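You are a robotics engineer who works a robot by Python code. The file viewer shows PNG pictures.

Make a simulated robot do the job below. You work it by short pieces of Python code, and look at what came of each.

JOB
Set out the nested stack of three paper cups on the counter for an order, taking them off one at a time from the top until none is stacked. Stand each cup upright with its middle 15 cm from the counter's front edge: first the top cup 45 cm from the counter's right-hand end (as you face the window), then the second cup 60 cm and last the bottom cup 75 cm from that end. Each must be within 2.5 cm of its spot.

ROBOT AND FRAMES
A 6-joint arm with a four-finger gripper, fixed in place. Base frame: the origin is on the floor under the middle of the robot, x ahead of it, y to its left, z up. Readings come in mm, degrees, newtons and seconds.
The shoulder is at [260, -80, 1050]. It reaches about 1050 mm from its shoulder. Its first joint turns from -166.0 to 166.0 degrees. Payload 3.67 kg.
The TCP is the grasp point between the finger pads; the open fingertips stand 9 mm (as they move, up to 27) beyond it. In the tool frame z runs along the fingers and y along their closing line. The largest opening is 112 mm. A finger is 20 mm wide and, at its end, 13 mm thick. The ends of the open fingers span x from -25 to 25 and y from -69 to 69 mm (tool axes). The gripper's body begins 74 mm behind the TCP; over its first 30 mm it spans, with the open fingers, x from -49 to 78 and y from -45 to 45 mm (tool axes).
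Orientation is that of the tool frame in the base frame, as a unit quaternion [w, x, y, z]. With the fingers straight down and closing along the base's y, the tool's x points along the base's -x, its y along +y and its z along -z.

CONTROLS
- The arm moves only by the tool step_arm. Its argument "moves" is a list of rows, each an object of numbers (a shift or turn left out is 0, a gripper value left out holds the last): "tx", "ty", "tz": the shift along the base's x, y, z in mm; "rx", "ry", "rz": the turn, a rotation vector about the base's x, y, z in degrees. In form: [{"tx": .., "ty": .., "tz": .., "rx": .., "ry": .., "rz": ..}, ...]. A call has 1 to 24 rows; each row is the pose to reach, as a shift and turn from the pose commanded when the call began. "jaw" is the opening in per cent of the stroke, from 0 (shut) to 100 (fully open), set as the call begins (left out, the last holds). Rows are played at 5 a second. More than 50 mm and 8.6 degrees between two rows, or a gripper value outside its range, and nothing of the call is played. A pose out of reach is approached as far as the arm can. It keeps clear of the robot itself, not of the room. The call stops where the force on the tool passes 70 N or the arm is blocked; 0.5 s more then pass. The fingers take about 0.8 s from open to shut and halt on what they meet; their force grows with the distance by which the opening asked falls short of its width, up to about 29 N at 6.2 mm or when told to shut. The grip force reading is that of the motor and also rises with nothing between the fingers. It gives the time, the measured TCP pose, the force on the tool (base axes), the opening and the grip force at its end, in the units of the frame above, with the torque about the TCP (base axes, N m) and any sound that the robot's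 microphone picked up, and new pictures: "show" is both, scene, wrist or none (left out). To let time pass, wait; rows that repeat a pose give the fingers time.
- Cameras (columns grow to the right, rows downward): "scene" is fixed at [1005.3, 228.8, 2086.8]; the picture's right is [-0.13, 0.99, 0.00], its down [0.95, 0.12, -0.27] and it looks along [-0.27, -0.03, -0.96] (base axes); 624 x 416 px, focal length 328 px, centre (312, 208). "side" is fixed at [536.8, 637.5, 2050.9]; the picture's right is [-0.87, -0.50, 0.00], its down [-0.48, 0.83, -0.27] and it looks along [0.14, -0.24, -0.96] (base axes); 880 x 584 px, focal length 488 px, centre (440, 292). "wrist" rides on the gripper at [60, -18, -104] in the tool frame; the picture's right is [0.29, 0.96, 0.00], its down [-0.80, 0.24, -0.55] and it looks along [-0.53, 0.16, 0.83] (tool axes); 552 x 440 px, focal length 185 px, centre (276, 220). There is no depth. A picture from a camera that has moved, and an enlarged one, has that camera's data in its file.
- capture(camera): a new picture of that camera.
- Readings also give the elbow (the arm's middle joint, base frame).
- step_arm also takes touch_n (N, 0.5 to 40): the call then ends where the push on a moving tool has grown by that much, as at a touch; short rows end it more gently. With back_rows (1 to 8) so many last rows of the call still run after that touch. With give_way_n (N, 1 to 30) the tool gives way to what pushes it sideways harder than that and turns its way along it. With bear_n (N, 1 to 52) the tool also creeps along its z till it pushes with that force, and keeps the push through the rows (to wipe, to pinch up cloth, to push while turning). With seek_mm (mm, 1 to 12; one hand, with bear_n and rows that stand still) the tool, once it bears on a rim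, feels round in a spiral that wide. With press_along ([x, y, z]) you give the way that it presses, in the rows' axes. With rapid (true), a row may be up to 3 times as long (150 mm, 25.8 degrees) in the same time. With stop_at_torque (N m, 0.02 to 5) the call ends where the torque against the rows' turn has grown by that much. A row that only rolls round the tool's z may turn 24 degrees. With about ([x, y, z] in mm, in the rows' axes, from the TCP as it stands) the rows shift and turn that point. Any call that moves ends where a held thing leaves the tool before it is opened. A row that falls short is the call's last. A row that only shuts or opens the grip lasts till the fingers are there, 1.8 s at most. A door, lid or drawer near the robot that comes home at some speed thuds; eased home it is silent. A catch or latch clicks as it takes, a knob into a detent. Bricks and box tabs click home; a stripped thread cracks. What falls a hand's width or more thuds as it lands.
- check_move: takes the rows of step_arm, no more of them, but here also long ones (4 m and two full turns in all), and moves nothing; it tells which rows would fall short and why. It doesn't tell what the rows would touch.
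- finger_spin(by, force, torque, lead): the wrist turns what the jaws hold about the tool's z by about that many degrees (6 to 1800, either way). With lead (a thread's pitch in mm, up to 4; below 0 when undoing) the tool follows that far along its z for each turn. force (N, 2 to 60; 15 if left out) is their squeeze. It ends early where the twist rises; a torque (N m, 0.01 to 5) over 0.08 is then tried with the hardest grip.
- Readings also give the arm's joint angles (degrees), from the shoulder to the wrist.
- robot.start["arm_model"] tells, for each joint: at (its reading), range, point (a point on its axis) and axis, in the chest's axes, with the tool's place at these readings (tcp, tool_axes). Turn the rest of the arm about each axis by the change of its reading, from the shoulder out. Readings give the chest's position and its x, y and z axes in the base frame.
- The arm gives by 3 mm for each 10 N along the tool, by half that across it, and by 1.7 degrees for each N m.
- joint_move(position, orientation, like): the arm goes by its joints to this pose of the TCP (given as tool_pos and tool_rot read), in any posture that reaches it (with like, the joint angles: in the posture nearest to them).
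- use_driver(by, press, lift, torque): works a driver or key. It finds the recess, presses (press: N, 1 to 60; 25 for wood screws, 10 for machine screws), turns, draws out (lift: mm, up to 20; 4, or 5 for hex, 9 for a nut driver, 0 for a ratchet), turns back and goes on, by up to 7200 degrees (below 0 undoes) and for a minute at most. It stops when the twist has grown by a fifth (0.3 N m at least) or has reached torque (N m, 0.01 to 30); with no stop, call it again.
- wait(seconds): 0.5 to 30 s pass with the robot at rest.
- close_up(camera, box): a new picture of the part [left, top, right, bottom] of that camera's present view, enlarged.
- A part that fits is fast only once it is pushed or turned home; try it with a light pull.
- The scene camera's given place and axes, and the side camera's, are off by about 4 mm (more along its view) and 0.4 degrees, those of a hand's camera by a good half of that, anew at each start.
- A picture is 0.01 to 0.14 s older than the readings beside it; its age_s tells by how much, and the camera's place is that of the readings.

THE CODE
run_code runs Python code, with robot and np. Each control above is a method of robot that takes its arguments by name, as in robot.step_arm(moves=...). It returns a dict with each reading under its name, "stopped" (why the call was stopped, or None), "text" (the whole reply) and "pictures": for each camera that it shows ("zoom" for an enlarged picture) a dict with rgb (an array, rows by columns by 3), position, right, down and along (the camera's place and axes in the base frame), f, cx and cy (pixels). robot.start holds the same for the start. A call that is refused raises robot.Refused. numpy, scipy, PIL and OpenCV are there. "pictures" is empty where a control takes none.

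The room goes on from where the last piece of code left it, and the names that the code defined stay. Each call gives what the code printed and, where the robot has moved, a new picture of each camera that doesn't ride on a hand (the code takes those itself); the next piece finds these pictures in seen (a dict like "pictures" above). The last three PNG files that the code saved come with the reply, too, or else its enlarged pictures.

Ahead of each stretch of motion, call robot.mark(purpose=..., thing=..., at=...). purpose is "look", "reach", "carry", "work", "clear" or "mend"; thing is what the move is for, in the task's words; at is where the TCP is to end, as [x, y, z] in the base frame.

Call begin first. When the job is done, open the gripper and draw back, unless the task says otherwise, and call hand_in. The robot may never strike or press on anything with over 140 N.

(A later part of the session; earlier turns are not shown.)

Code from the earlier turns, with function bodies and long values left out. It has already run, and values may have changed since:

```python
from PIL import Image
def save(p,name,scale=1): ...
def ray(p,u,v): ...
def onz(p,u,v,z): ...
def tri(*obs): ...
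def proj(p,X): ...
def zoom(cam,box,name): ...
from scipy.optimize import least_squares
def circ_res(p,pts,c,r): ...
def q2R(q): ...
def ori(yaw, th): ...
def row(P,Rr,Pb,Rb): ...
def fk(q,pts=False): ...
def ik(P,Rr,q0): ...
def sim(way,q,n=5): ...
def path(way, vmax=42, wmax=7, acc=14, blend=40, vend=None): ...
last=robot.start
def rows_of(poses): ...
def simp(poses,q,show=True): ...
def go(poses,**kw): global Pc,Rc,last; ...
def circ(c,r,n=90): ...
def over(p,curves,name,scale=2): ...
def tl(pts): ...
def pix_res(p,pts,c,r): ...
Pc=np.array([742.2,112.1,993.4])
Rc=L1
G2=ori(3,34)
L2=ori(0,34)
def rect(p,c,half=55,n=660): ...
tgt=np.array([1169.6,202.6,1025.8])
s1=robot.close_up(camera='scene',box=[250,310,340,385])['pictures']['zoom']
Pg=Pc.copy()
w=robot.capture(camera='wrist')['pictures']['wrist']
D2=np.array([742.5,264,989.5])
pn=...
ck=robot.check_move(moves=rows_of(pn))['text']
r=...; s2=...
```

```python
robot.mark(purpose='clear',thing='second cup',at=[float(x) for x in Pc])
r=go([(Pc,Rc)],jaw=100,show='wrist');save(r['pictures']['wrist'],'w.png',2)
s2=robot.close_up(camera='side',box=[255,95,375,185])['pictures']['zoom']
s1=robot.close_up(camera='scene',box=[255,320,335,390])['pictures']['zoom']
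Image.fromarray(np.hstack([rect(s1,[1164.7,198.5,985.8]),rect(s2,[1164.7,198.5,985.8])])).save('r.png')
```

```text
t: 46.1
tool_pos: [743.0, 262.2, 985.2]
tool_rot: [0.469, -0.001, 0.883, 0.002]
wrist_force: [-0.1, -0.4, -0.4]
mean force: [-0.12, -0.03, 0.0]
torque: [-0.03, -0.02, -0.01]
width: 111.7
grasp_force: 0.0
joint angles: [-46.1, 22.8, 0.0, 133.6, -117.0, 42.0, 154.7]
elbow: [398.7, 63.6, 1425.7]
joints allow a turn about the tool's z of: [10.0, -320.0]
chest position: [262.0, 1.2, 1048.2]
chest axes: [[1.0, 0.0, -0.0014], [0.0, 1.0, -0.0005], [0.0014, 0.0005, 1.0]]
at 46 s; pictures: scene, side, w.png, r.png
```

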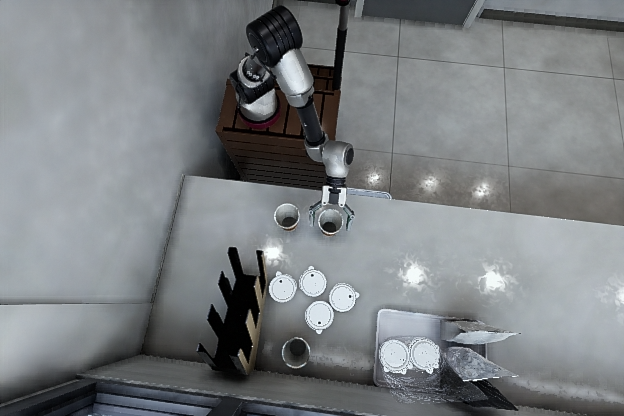

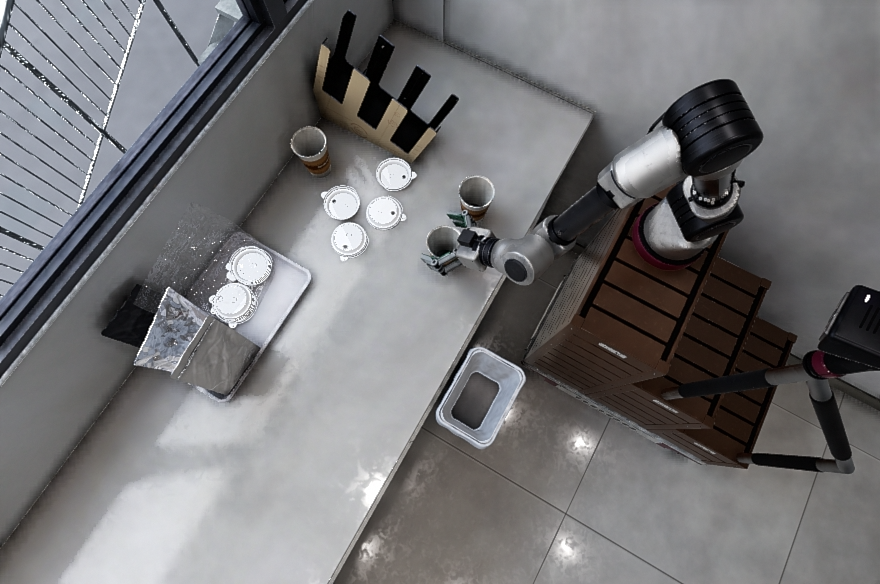

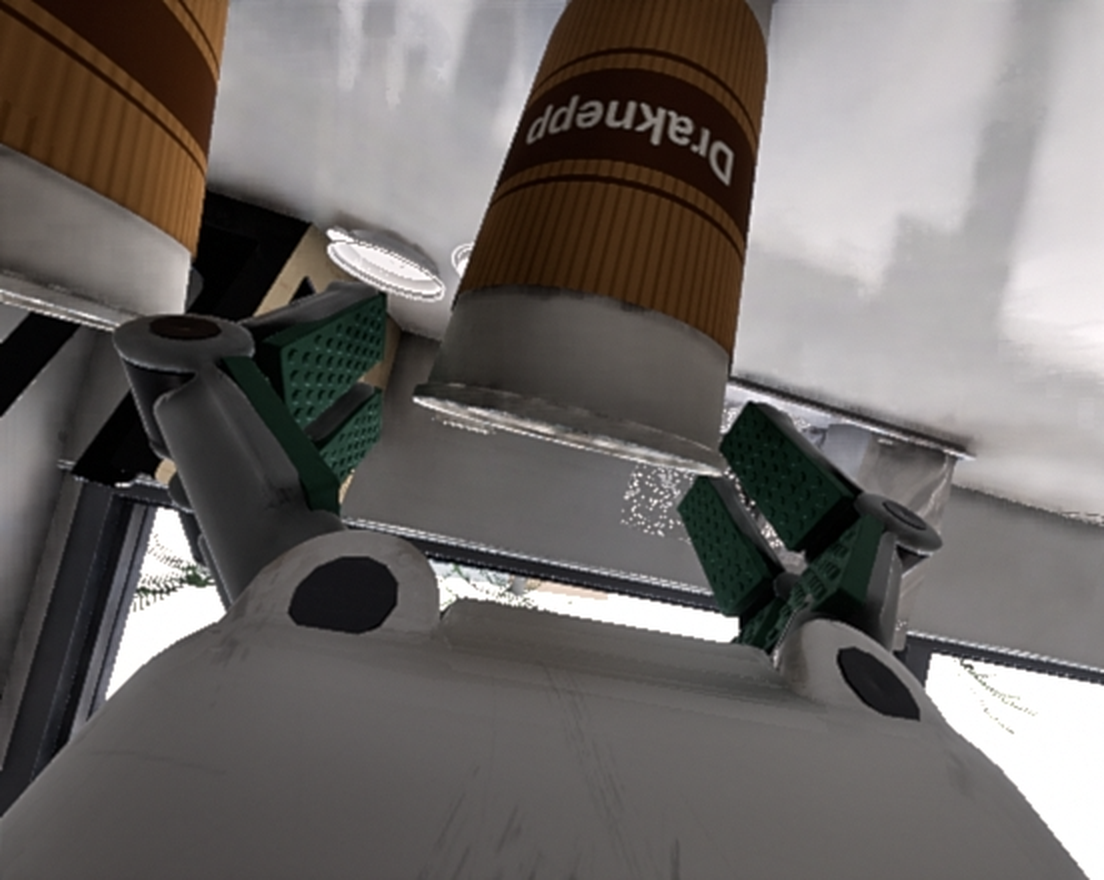

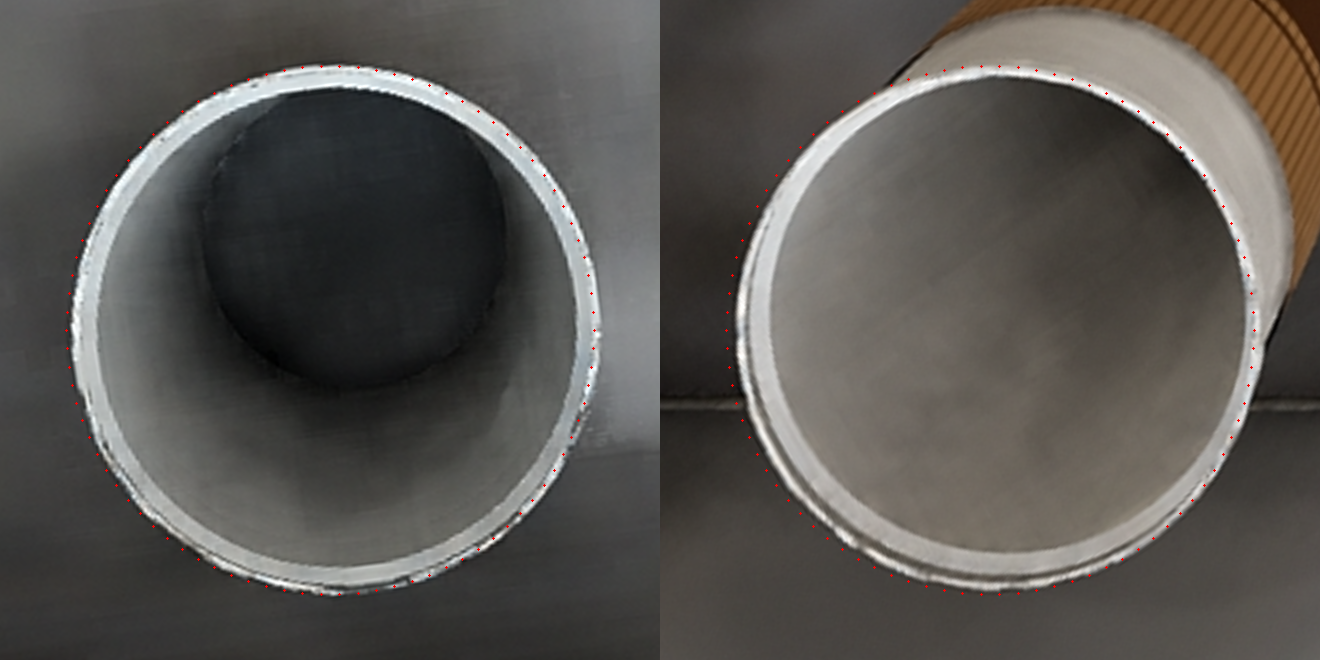

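```python
G3=ori(3,39);C3=np.array([1161,203.3,985]);off3=np.array([9,0,-3.5])
T3=C3-G3.apply(off3);print(T3)
pp=path([(Pc,Rc),(Pc+[0,0,105],L2),([930,228,1098],ori(0,38)),(T3+[-65,-3.4,48],G3),(T3,G3)],blend=[(55,60),90,30],vmax=38,acc=10)
print(len(pp));q=simp(pp,np.array(last['joint angles']))
L3=ori(8,39);D3=np.array([734,414,984.5])-L3.apply(off3)
def carry3(P,Rr): return path([(P,Rr),(P+[0,0,75],G3),([930,350,1072],ori(6,39)),(D3+[0,0,75],L3),(D3+[0,0,7],L3)],blend=[(35,50),100,(70,45)],vmax=34,acc=10)
pn=carry3(T3,G3);print();simp(pn,q)
ck=robot.check_move(moves=rows_of(pp))['text'];print(ck)
ck2=robot.check_move(moves=rows_of(pp[1::2]+pn[1::2]+pn[-1:]))['text'];print(ck2)
if 'every row' in ck and 'every row' in ck2:
    robot.mark(purpose='reach',thing='bottom cup',at=[float(x) for x in T3])
    r=go(pp,show='wrist');save(r['pictures']['wrist'],'w.png',2)
    s1=robot.close_up(camera='scene',box=[250,310,340,385])['pictures']['zoom'];save(s1,'s1.png',1.5)
```

```text
[1169.4  203.7  989.8]
18
[742.5 264.  992.7] [ -46.5   22.6    0.   133.2 -115.9   41.9  153.6] dq 1.1 e 0.0
[ 742.5  264.  1007.7] [ -46.8   20.9    0.   132.9 -113.5   41.2  150.8] dq 2.8 e 0.0
[ 742.5  264.  1032.7] [ -47.5   18.3    0.   132.2 -109.2   40.3  145.8] dq 5.0 e 0.0
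[ 748.3  262.9 1066.8] [ -47.7   15.2    0.   130.3 -103.1   38.9  138.2] dq 7.6 e 0.0
[ 776.2  257.5 1090.3] [-45.2  14.8   0.  126.4 -99.2  36.2 131.1] dq 7.1 e 0.0
[ 813.1  250.4 1094.7] [-41.5  16.8   0.  122.2 -98.3  33.  127. ] dq 4.2 e 0.0
[ 850.4  243.3 1095.6] [-38.2  19.4   0.  117.6 -96.9  30.1 122.9] dq 4.6 e 0.0
[ 887.7  236.3 1094.6] [-35.3  22.4   0.  112.7 -94.7  27.5 118.3] dq 4.9 e 0.0
[ 924.9  229.6 1090.7] [-32.7  25.8   0.  107.6 -92.3  25.1 113.7] dq 5.1 e 0.0
[ 961.7  223.2 1083.9] [-30.5  29.6   0.  102.2 -89.4  23.  108.8] dq 5.4 e 0.0
[ 998.   217.2 1074.2] [-28.5  33.7   0.   96.5 -86.1  21.1 103.6] dq 5.7 e 0.0
[1033.6  211.6 1062.2] [-26.9  38.1   0.   90.5 -81.9  19.5  97.7] dq 6.1 e 0.0
[1069.1  205.9 1050. ] [-25.6  42.8   0.   83.4 -74.8  18.6  89.1] dq 8.6 e 0.0
[1103.9  201.7 1035.5] [-24.8  48.2   0.   74.9 -65.2  18.7  78.3] dq 10.8 e 0.0
[1133.2  201.8 1016.5] [-24.5  53.8   0.   66.1 -57.   19.9  69.4] dq 8.9 e 0.0
[1153.3  202.9 1001.7] [-24.4  58.4   0.   58.7 -50.8  21.5  62.7] dq 7.4 e 0.0
[1165.4  203.5  992.8] [-24.4  61.4   0.   53.4 -46.6  22.9  58.1] dq 5.3 e 0.0
[1169.4  203.7  989.8] [-24.4  62.5   0.   51.4 -45.2  23.5  56.5] dq 2.0 e 0.0

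[1169.4  203.7  994.7] [-24.4  62.4   0.   50.9 -44.2  24.   55.5] dq 1.1 e 0.0
[1169.4  203.7 1009.3] [-24.6  61.9   0.   49.4 -41.4  25.6  52.5] dq 3.0 e 0.0
[1169.2  203.8 1033.8] [-24.8  61.2   0.   46.5 -37.3  28.5  47.9] dq 4.5 e 0.0
[1153.8  213.3 1059.7] [-25.9  57.6   0.   50.  -38.   29.1  49.1] dq 3.6 e 0.0
[1126.2  230.1 1066.1] [-27.5  52.8   0.   59.3 -45.   26.5  57.4] dq 9.3 e 0.0
[1097.8  247.5 1066.9] [-29.1  49.    0.   67.4 -52.8  24.5  66.7] dq 9.2 e 0.0
[1069.5  264.8 1067.8] [-30.8  45.8   0.   74.  -60.   23.6  75.2] dq 8.5 e 0.0
[1041.1  282.1 1068.7] [-32.6  43.    0.   79.5 -66.   23.5  82.6] dq 7.4 e 0.0
[1012.8  299.4 1069.5] [-34.6  40.6   0.   84.  -70.8  24.   88.9] dq 6.2 e 0.0
[ 984.1  316.1 1070.1] [-36.7  38.5   0.   88.  -74.7  24.8  94.2] dq 5.3 e 0.0
[ 954.8  331.8 1070.4] [-39.   36.4   0.   91.8 -77.7  25.9  98.9] dq 4.7 e 0.0
[ 924.9  346.5 1070.4] [-41.4  34.5   0.   95.2 -80.1  27.2 103. ] dq 4.1 e 0.0
[ 894.6  360.  1069.9] [-43.9  32.7   0.   98.5 -81.9  28.6 106.6] dq 3.7 e 0.0
[ 863.8  372.5 1069.1] [-46.5  31.    0.  101.6 -83.2  30.1 109.9] dq 3.3 e 0.0
[ 832.6  383.8 1068. ] [-49.3  29.5   0.  104.5 -84.1  31.7 112.8] dq 3.0 e 0.0
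[ 801.2  394.7 1066.5] [-52.3  28.1   0.  107.1 -84.4  33.4 115.4] dq 2.9 e 0.0
[ 770.5  405.4 1060. ] [-55.2  27.3   0.  109.6 -85.2  35.1 118.7] dq 3.2 e 0.0
[ 746.7  413.6 1039.5] [-57.3  27.9   0.  112.  -88.3  36.1 124.1] dq 5.5 e 0.0
[ 742.3  415.2 1015.8] [-57.2  29.6   0.  113.3 -92.5  36.1 129.2] dq 5.0 e 0.0
[ 742.3  415.2 1001.2] [-56.9  30.8   0.  113.8 -95.1  36.  132.1] dq 2.9 e 0.0
[742.3 415.2 996.3] [-56.8  31.3   0.  113.9 -96.   36.  133.1] dq 1.0 e 0.0
every row is in reach
every row is in reach
t: 50.2
tool_pos: [1168.2, 202.2, 987.6]
tool_rot: [0.429, -0.023, 0.903, 0.012]
wrist_force: [0.3, 0.6, 0.7]
torque: [0.02, -0.05, 0.0]
width: 111.7
grasp_force: 0.2
joint angles: [-24.1, 61.4, 0.0, 53.6, -46.7, 22.6, 58.2]
elbow: [616.6, 79.7, 1217.2]
joints allow a turn about the tool's z of: [110.0, -230.0]
chest position: [262.5, 1.2, 1048.0]
chest axes: [[1.0, 0.0, -0.0019], [0.0, 1.0, -0.0005], [0.0019, 0.0005, 1.0]]
at 50 s; pictures: scene, side, w.png, s1.png
```

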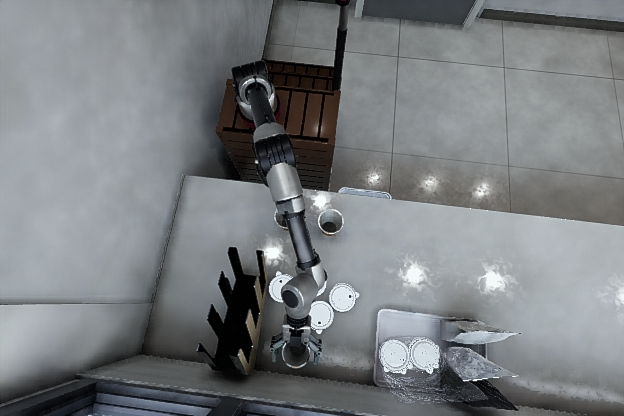

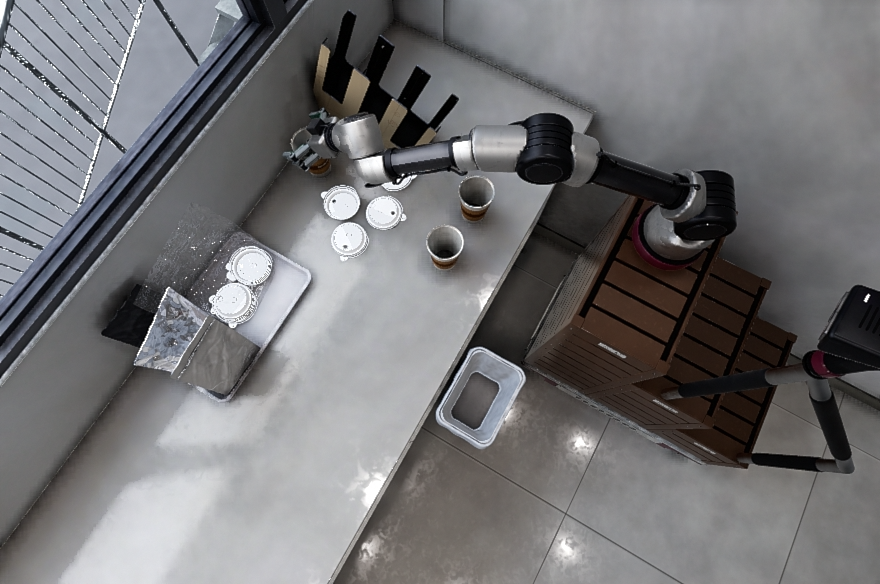

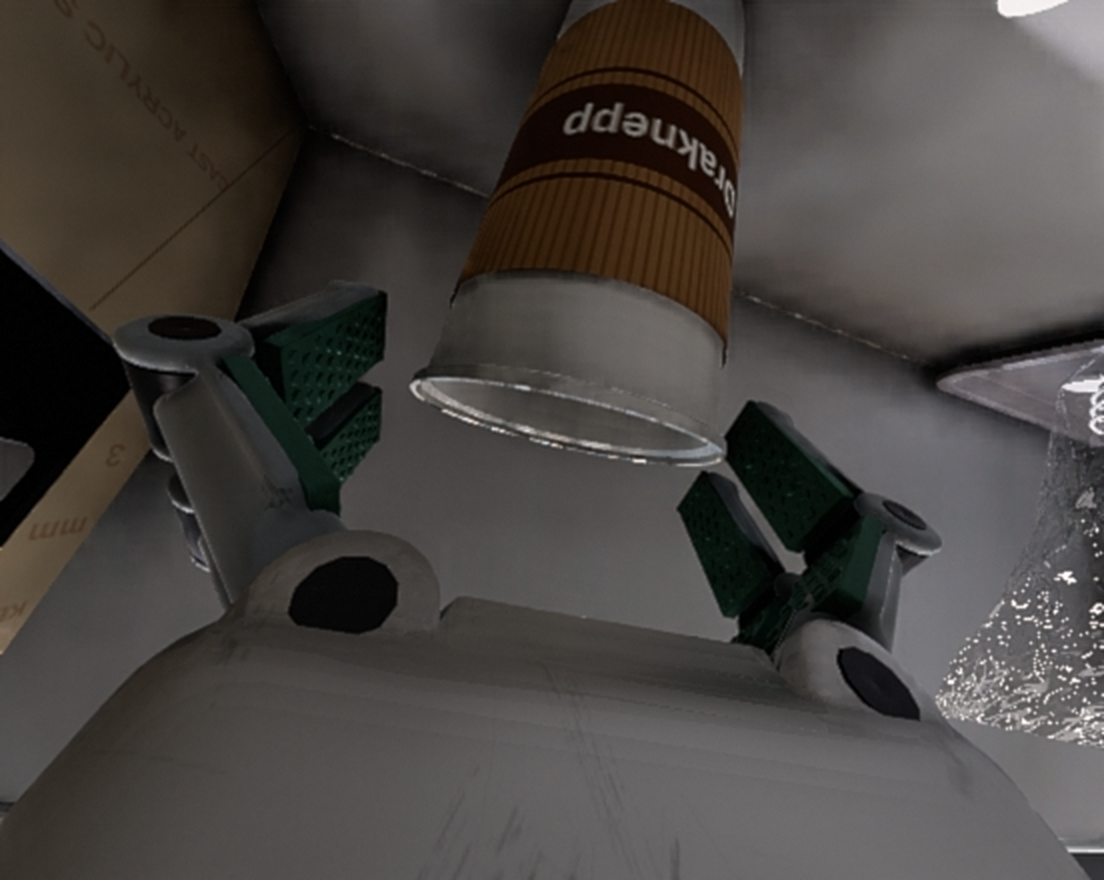

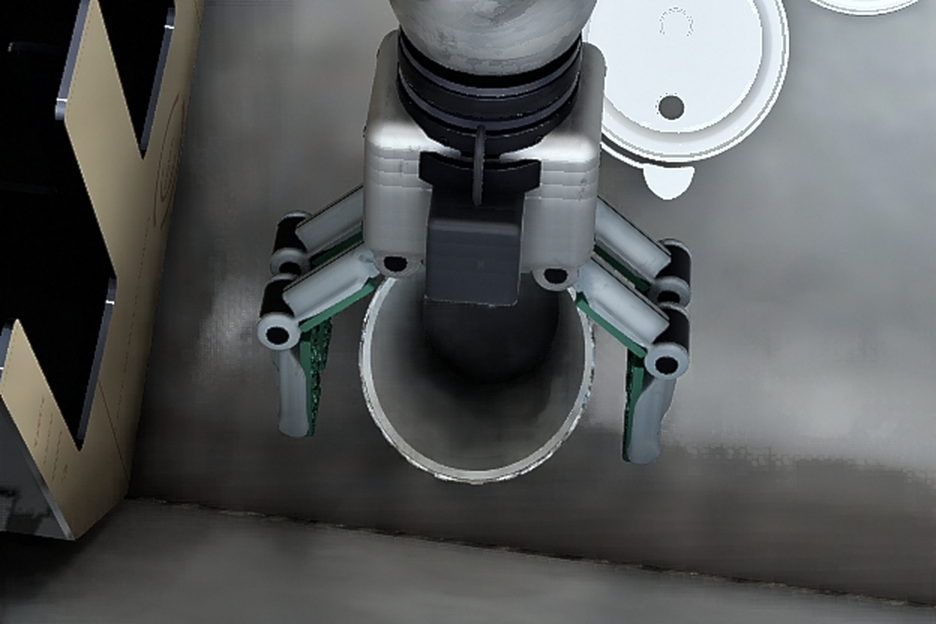

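```python
r=go([(Pc,Rc)],jaw=77.5/1.12,show='wrist');save(r['pictures']['wrist'],'w.png',2)
Gz3=r['tool_pos'][2]
```

```text
t: 52.2
tool_pos: [1168.8, 202.5, 988.2]
tool_rot: [0.429, -0.023, 0.903, 0.012]
wrist_force: [0.0, 0.1, 0.3]
mean force: [-0.12, -0.19, 0.96]
torque: [-0.03, -0.01, -0.02]
width: 78.7
grasp_force: 4.3
joint angles: [-24.2, 61.7, 0.0, 53.0, -45.9, 22.9, 57.5]
elbow: [618.2, 78.9, 1214.1]
joints allow a turn about the tool's z of: [110.0, -230.0]
chest position: [262.5, 1.2, 1048.0]
chest axes: [[1.0, 0.0, -0.0019], [0.0, 1.0, -0.0005], [0.0019, 0.0005, 1.0]]
stopped in row 1: the held thing left the tool; the commanded pose is now the measured one
at 52 s; pictures: scene, side, w.png
```

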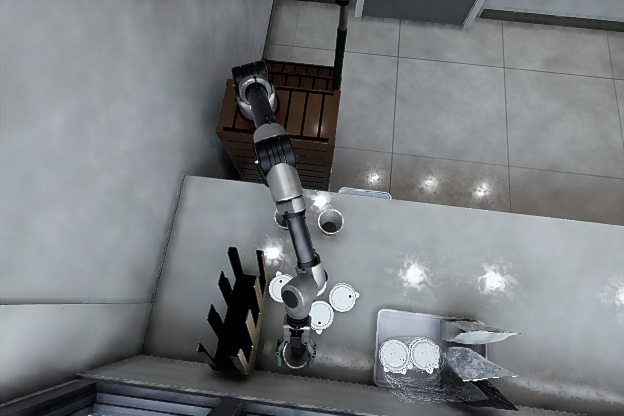

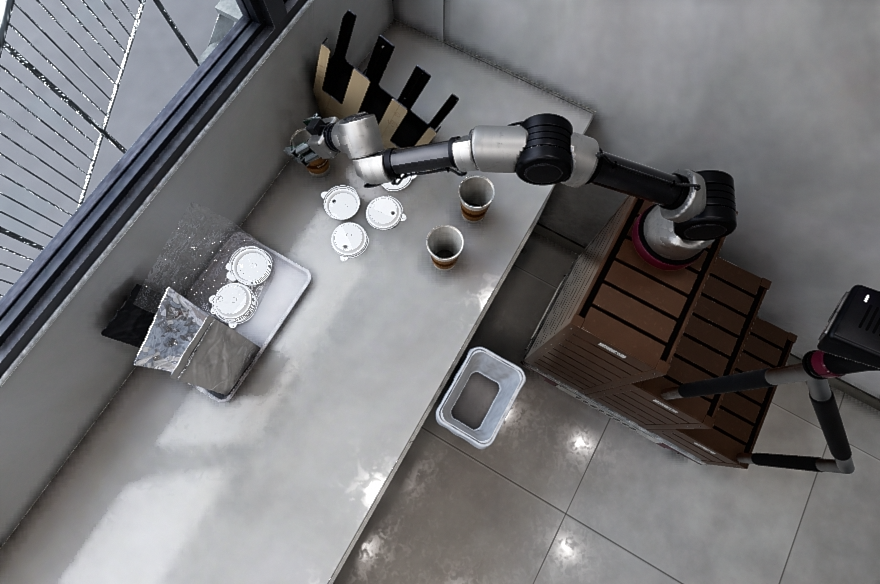

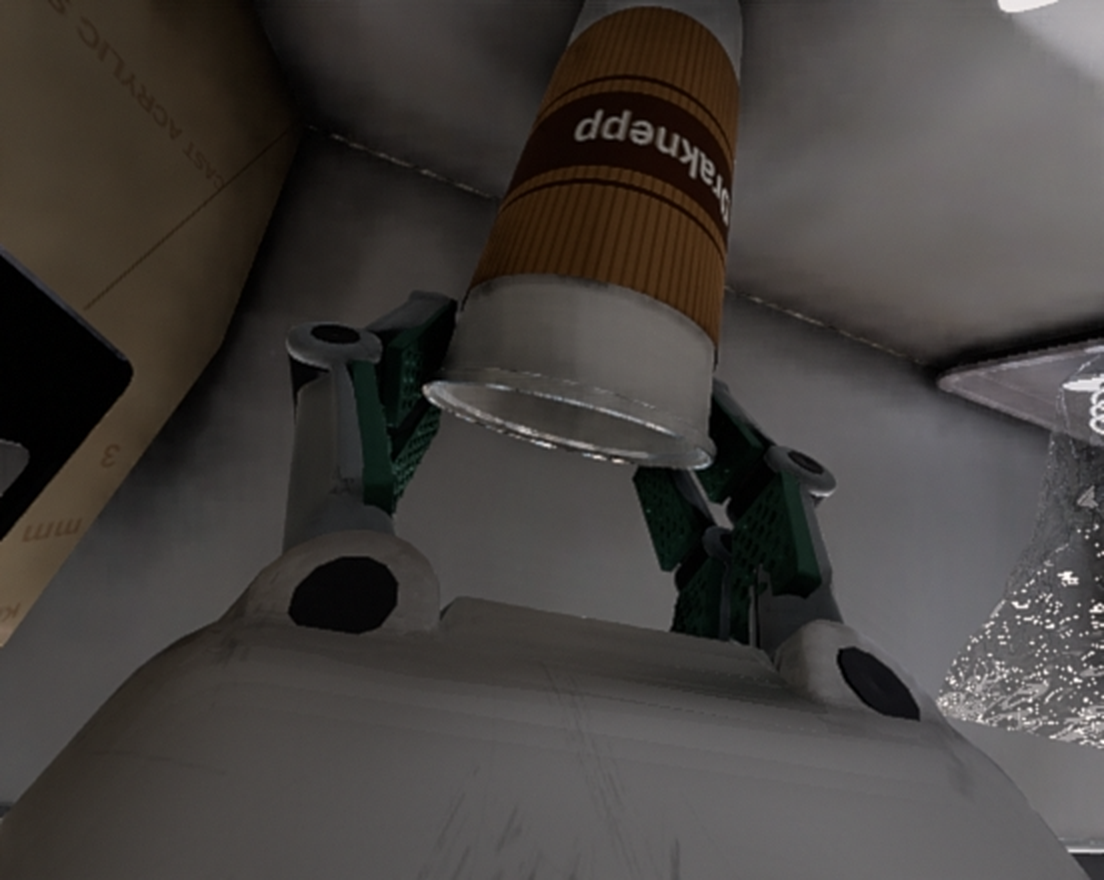

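```python
r=robot.wait(seconds=0.5);print(r['text'])
w=robot.capture(camera='wrist')['pictures']['wrist'];save(w,'w0.png',2)
if r['width']<78.8 and 0.8<r['grasp_force']<5:
    robot.mark(purpose='carry',thing='bottom cup',at=[float(x) for x in D3])
    Pg=Pc.copy()
    r=go([(Pg+[0,0,z],G3) for z in (3,10,17,20)],show='wrist');save(r['pictures']['wrist'],'w.png',2)
    s2=zoom('side',[255,95,375,185],'s2.png')
```

```text
t: 52.8
tool_pos: [1168.8, 202.5, 988.3]
tool_rot: [0.429, -0.023, 0.903, 0.013]
wrist_force: [0.7, -0.4, 0.3]
mean force: [0.05, -0.21, -0.29]
torque: [0.0, 0.02, 0.01]
width: 77.9
grasp_force: 1.9
joint angles: [-24.2, 61.7, 0.0, 53.0, -45.9, 22.8, 57.5]
elbow: [618.2, 78.9, 1214.1]
chest position: [262.5, 1.2, 1048.0]
chest axes: [[1.0, 0.0, -0.0019], [0.0, 1.0, -0.0005], [0.0019, 0.0005, 1.0]]
t: 54.6
tool_pos: [1168.5, 202.3, 1009.8]
tool_rot: [0.429, -0.023, 0.903, 0.013]
wrist_force: [-0.3, 0.1, -0.2]
torque: [-0.01, -0.05, -0.01]
width: 77.9
grasp_force: 2.0
joint angles: [-24.4, 60.8, 0.0, 51.0, -41.8, 25.0, 53.1]
elbow: [615.8, 78.5, 1223.1]
joints allow a turn about the tool's z of: [120.0, -220.0]
chest position: [262.5, 1.2, 1048.0]
chest axes: [[1.0, 0.0, -0.0019], [0.0, 1.0, -0.0005], [0.0019, 0.0005, 1.0]]
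at 55 s; pictures: scene, side, w0.png, w.png, s2.png
```

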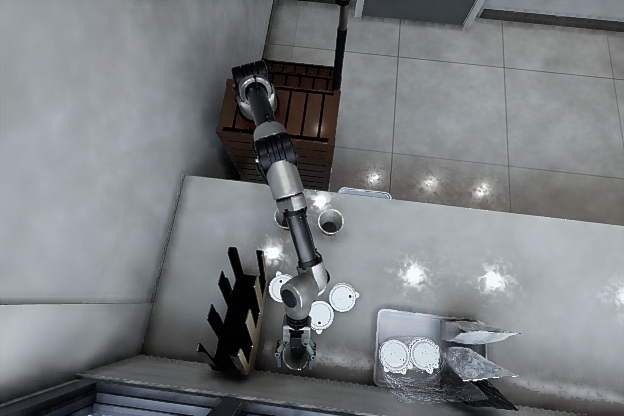

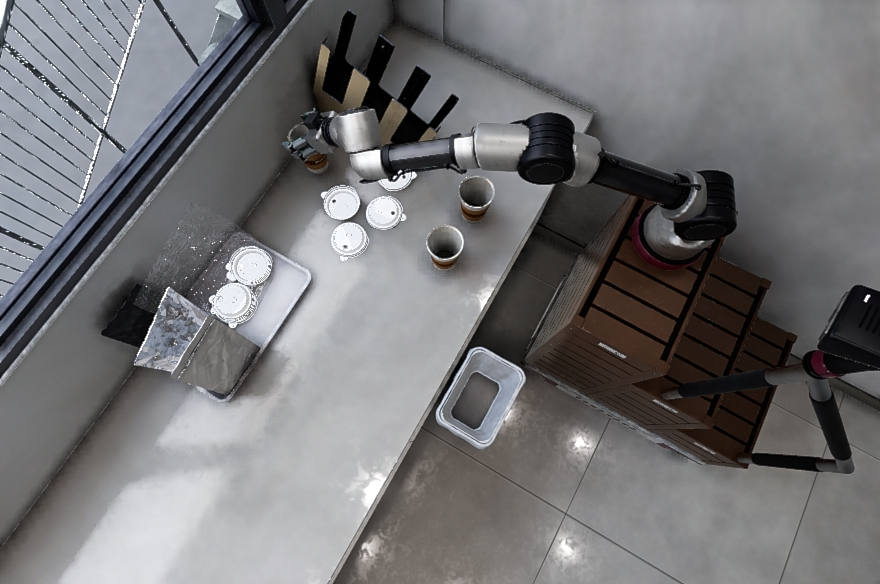

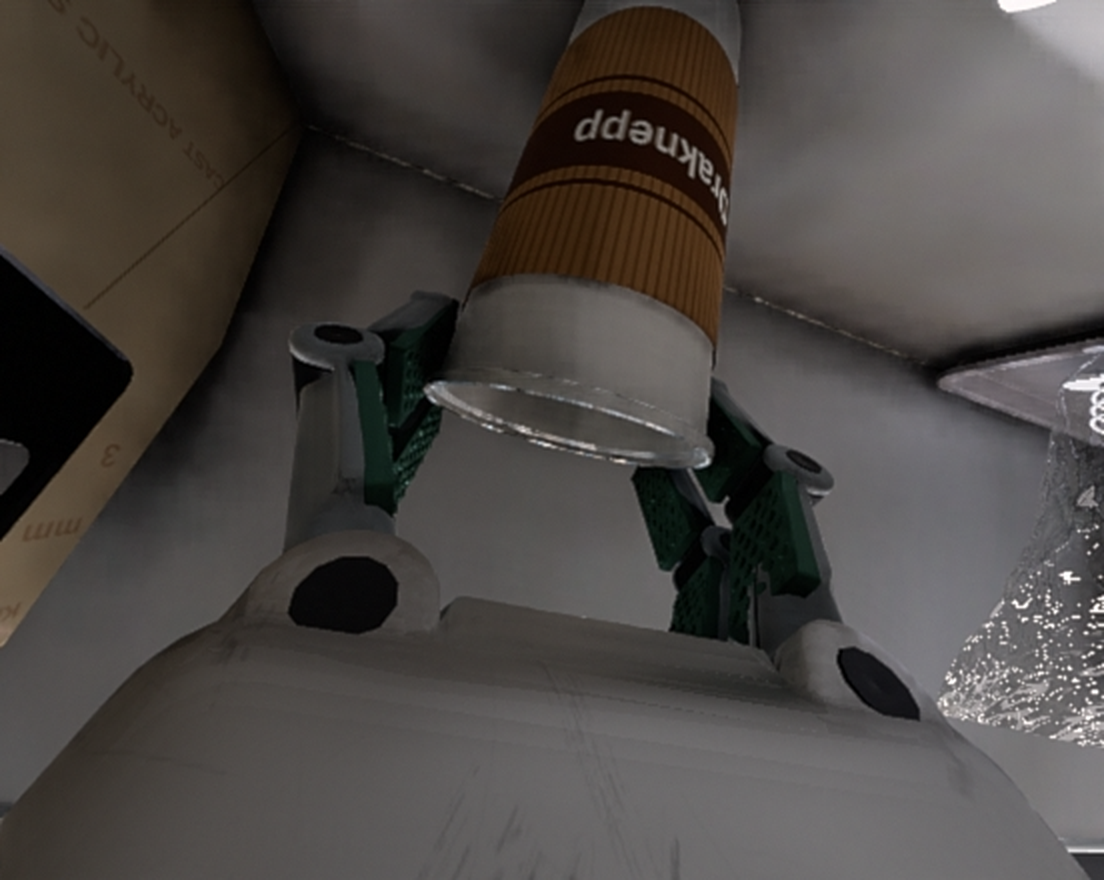

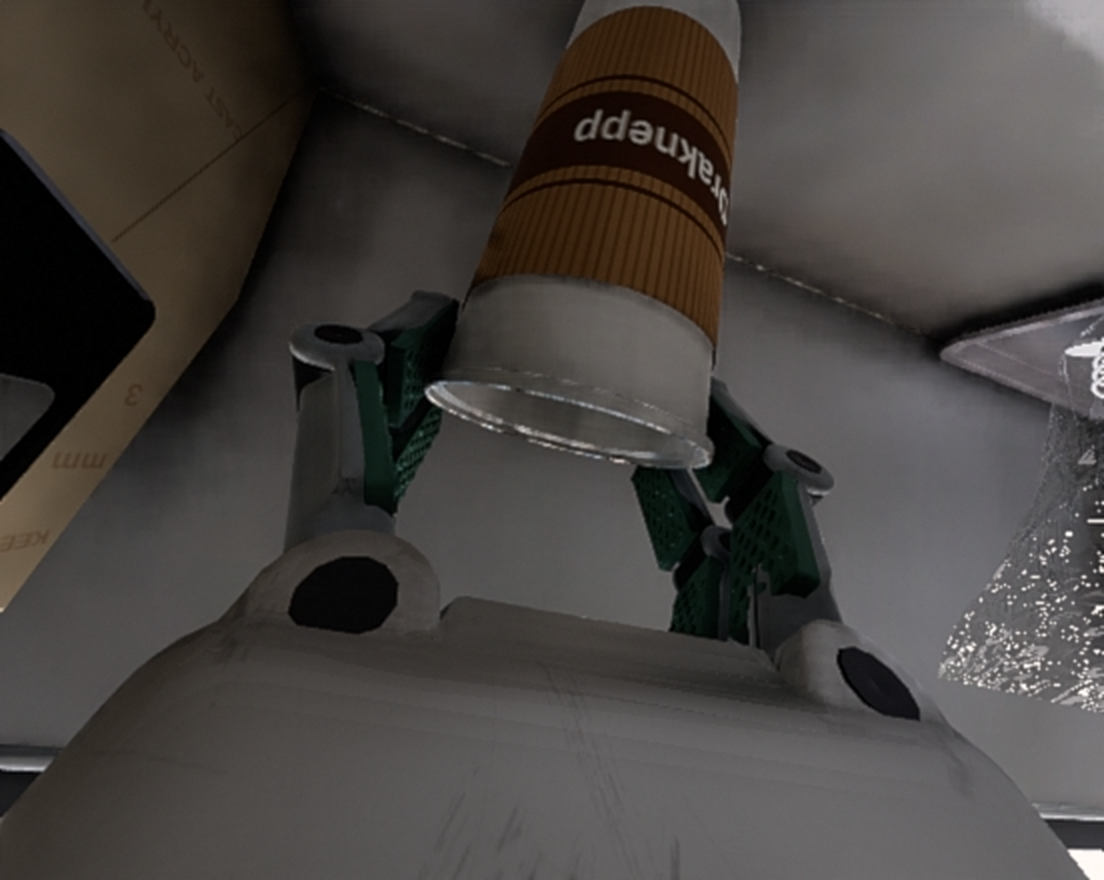

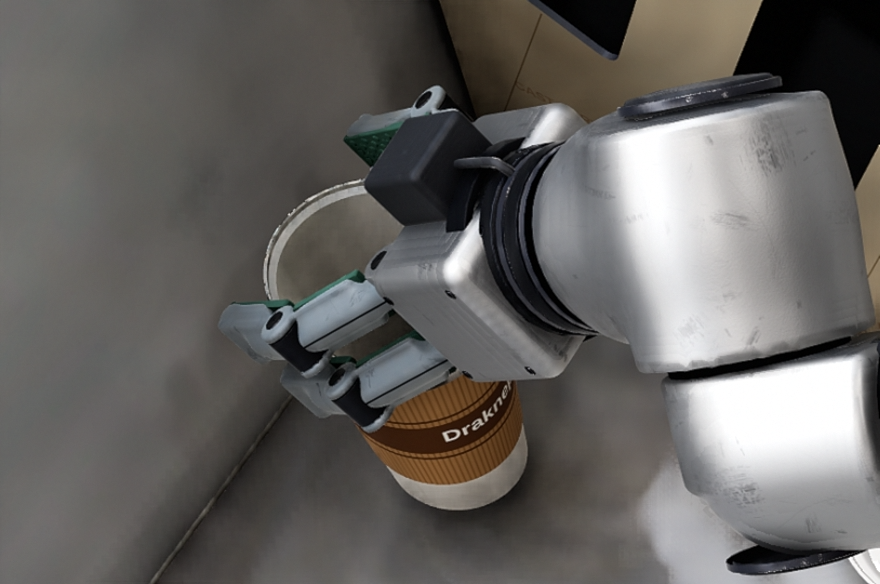

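```python
D3=np.array([741,414.5,987.0])
pn=path([(Pc,Rc),(Pg+[0,0,80],G3),([930,350,1072],ori(6,39)),(D3+[0,0,78],L3),(D3+[0,0,8],L3)],blend=[(35,45),100,(70,45)],vmax=34,acc=10)
ck=robot.check_move(moves=rows_of(pn))['text'];print(len(pn),ck)
if 'every row' in ck:
    robot.mark(purpose='carry',thing='bottom cup',at=[float(x) for x in D3])
    r=go(pn,show='wrist');save(r['pictures']['wrist'],'w0.png',2)
    if not r['stopped']:
        dz=r['tool_pos'][2]-(D3[2]-1.5);Pb=Pc.copy()
        r=go([(Pb-[0,0,dz*s],Rc) for s in (.4,.75,1)],touch_n=1.2,show='wrist');save(r['pictures']['wrist'],'w.png',2)
    s2=zoom('side',[350,240,500,350],'s2.png')
```

```text
21 every row is in reach
t: 58.8
tool_pos: [740.5, 413.7, 1006.8]
tool_rot: [0.43, -0.061, 0.9, 0.028]
wrist_force: [0.2, 1.0, -0.7]
torque: [-0.04, -0.01, 0.0]
width: 77.1
grasp_force: 0.1
joint angles: [-57.1, 29.8, 0.0, 114.3, -94.2, 36.4, 131.4]
elbow: [392.8, 126.6, 1397.4]
joints allow a turn about the tool's z of: [40.0, -300.0]
chest position: [261.8, 2.1, 1049.6]
chest axes: [[1.0, 0.0, -0.0014], [0.0, 1.0, -0.001], [0.0014, 0.001, 1.0]]
stopped in row 20: the held thing left the tool; the commanded pose is now the measured one
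at 59 s; pictures: scene, side, w0.png, s2.png
```

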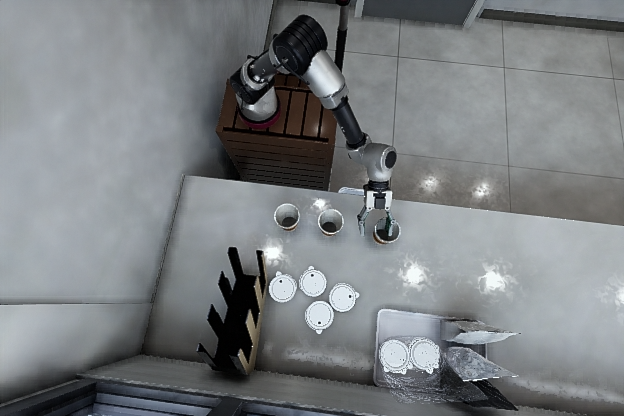

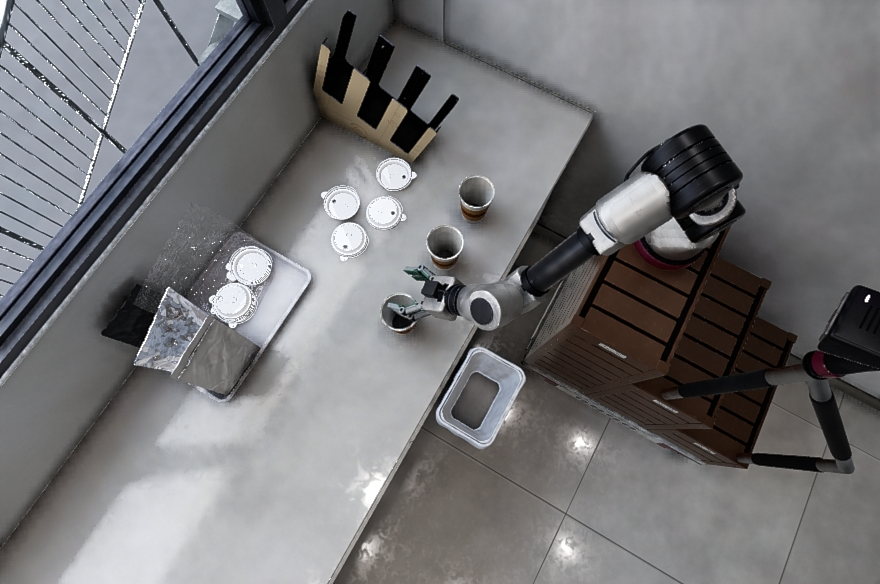

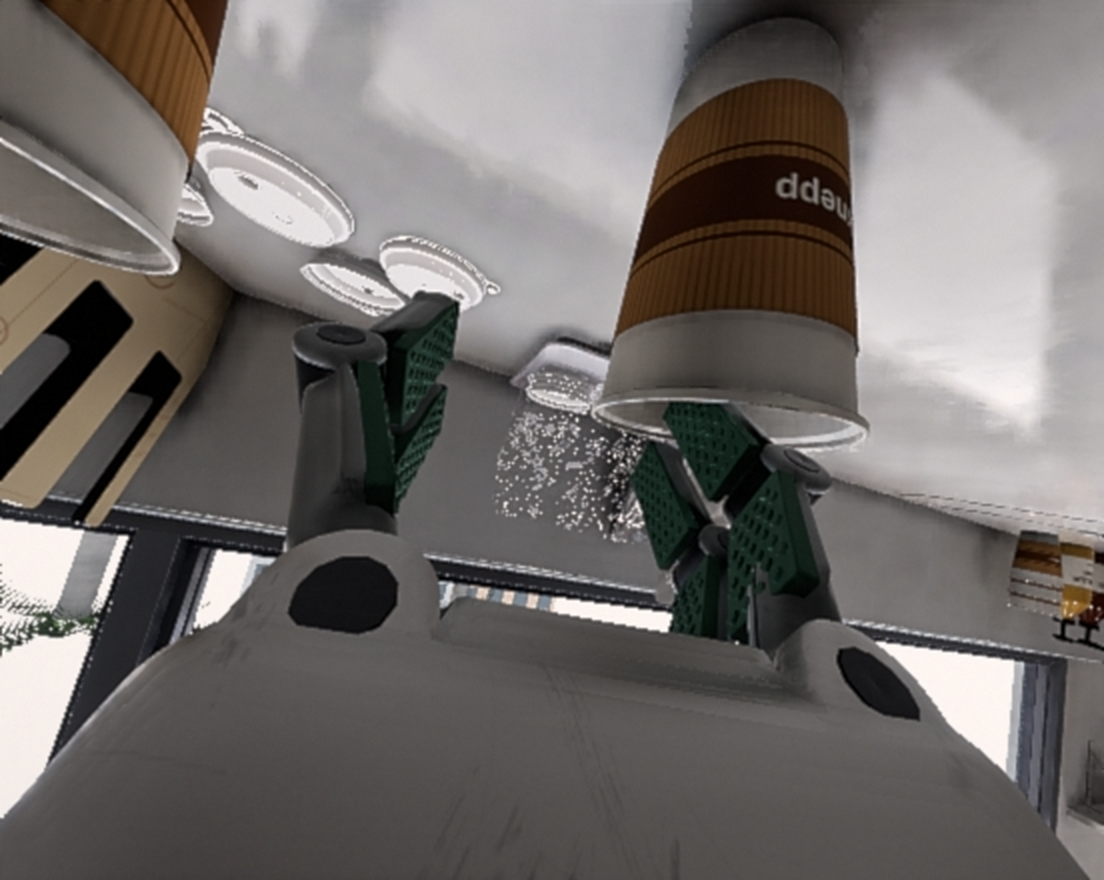

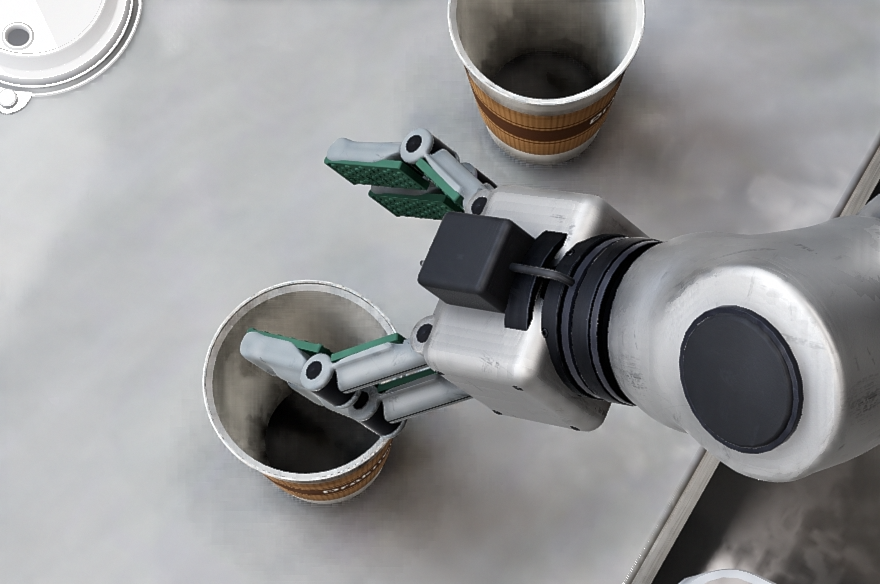

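```python
s2=robot.close_up(camera='side',box=[340,270,470,360])['pictures']['zoom']
s1=zoom('scene',[335,190,440,260],'s1.png')
g=tri((seen['scene'],387,231),(seen['side'],400,312));print(g)
cc=[g[0][0],g[0][1],985]
Image.fromarray(np.hstack([rect(s1,cc),rect(s2,cc)])).save('r.png')
w=robot.capture(camera='wrist')['pictures']['wrist'];over(w,[circ(cc,44.5),circ([cc[0],cc[1],855],30)],'w.png',2)
```

```text
(array([743.4, 456.8, 976.2]), [1.1345523792924423, 1.1345523792926915])
at 59 s; pictures: s1.png, r.png, w.png
```

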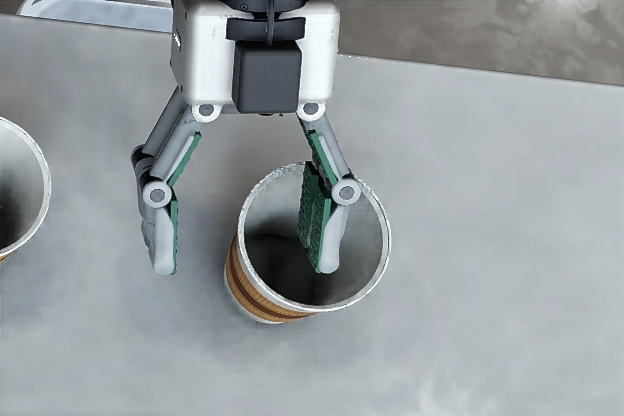

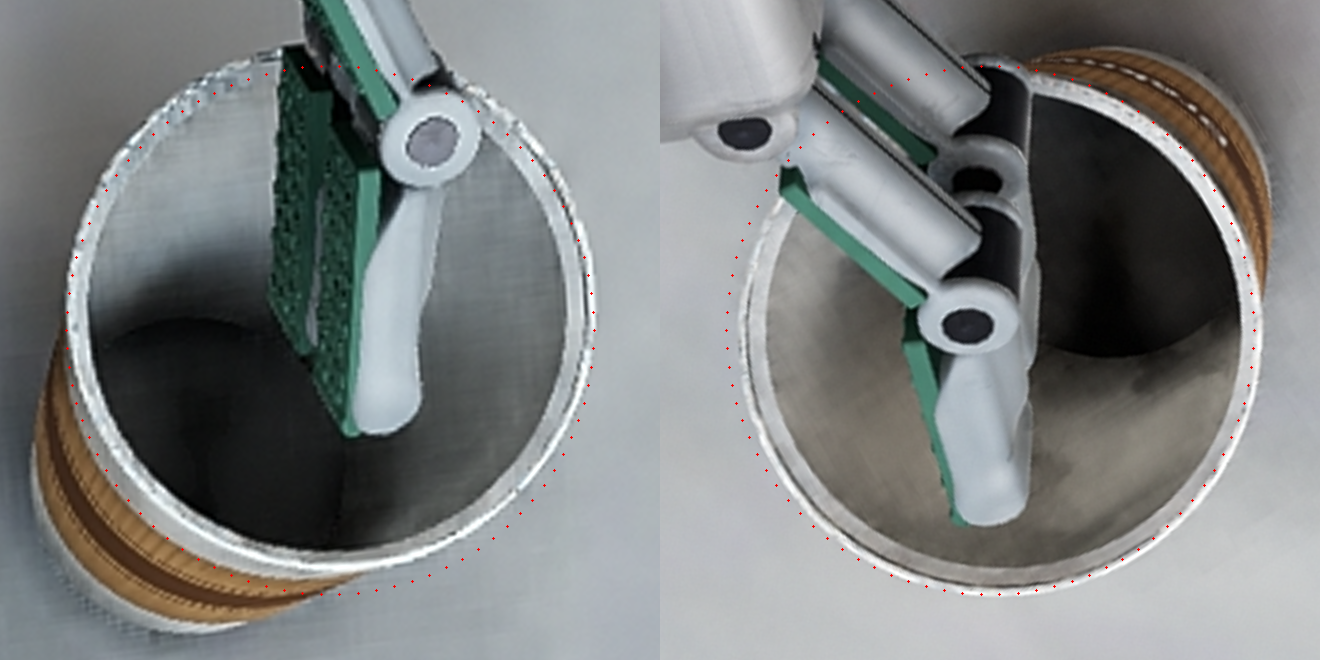

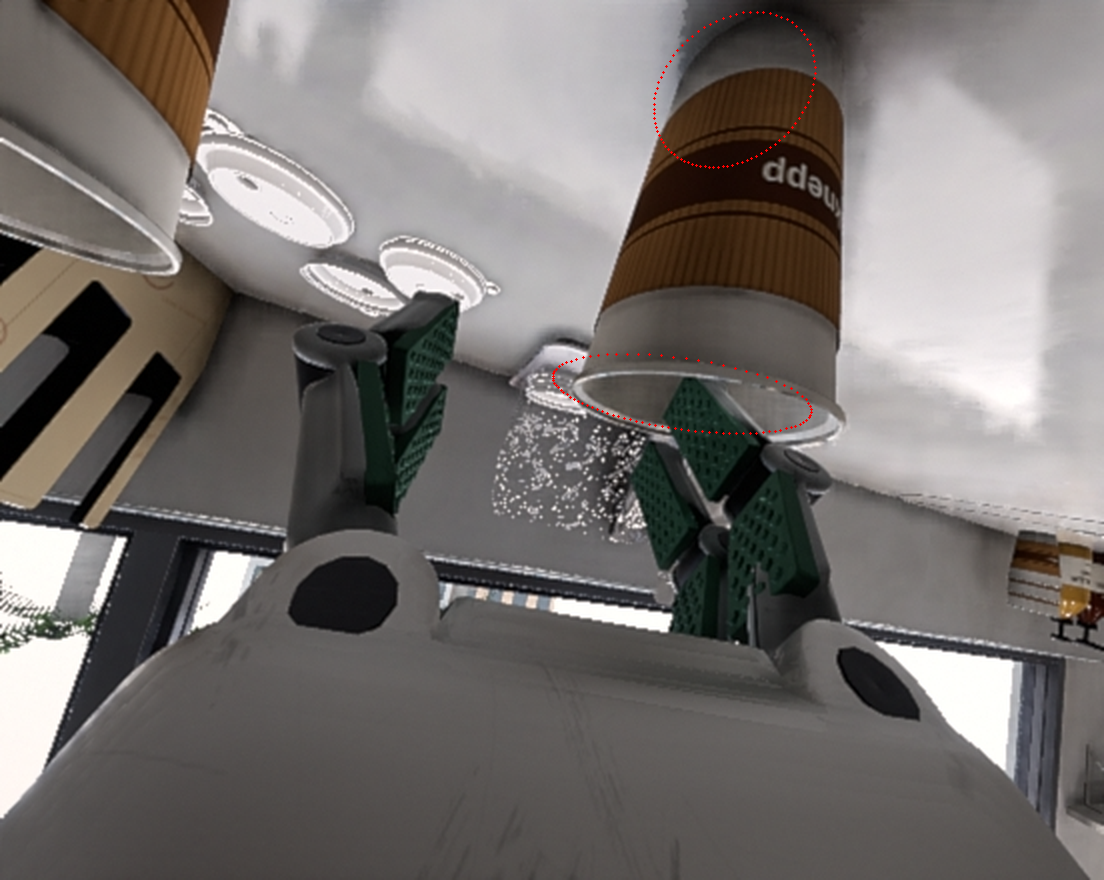

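```python
wt=np.array([(573,392),(600,372),(680,368),(760,380),(820,402),(845,425),(810,445),(640,432),(590,410)])/2
f=least_squares(lambda q:pix_res(w,wt,q,44.3),[739,463,987],diff_step=1e-4);print(f.x,f.fun)
C3=np.array([738.5,462.5,984.5]);off3=np.array([10.5,0,-3.5]);T3=C3-L3.apply(off3);print(T3)
pp=path([(Pc,Rc),(Pc+[0,0,38],L3),([T3[0],T3[1],Pc[2]+38],L3),(T3,L3)],blend=[16,16],vmax=18,acc=7)
for p,_ in pp: print(p)
robot.mark(purpose='mend',thing='bottom cup',at=[float(x) for x in T3])
r=go(pp,jaw=100,show='wrist');save(r['pictures']['wrist'],'w.png',2)
s1=zoom('scene',[335,190,440,260],'s1.png')
s2=zoom('side',[340,270,470,360],'s2.png')
```

```text
[736.6 462.4 989. ] [0.9 0.2 1.  0.9 0.5 0.5 1.1 1.9 0.2]
[747.7 463.8 990.5]
[ 740.5  413.7 1010.2]
[ 740.5  413.7 1020.4]
[ 740.7  415.2 1037.1]
[ 742.8  429.6 1044.8]
[ 745.3  446.8 1044.8]
[ 747.4  461.8 1038.1]
[ 747.7  463.8 1021. ]
[ 747.7  463.8 1004. ]
[747.7 463.8 993.9]
[747.7 463.8 990.5]
t: 61.9
tool_pos: [747.9, 462.6, 990.2]
tool_rot: [0.429, -0.061, 0.901, 0.028]
wrist_force: [0.0, -0.5, 0.8]
torque: [-0.02, -0.01, 0.01]
width: 111.9
grasp_force: 0.1
joint angles: [-59.7, 36.1, 0.0, 105.6, -88.6, 37.7, 127.0]
elbow: [404.6, 165.3, 1369.1]
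joints allow a turn about the tool's z of: [40.0, -300.0]
chest position: [261.8, 2.2, 1049.6]
chest axes: [[1.0, 0.0, -0.0014], [0.0, 1.0, -0.0011], [0.0014, 0.0011, 1.0]]
at 62 s; pictures: scene, side, w.png, s1.png, s2.png
```

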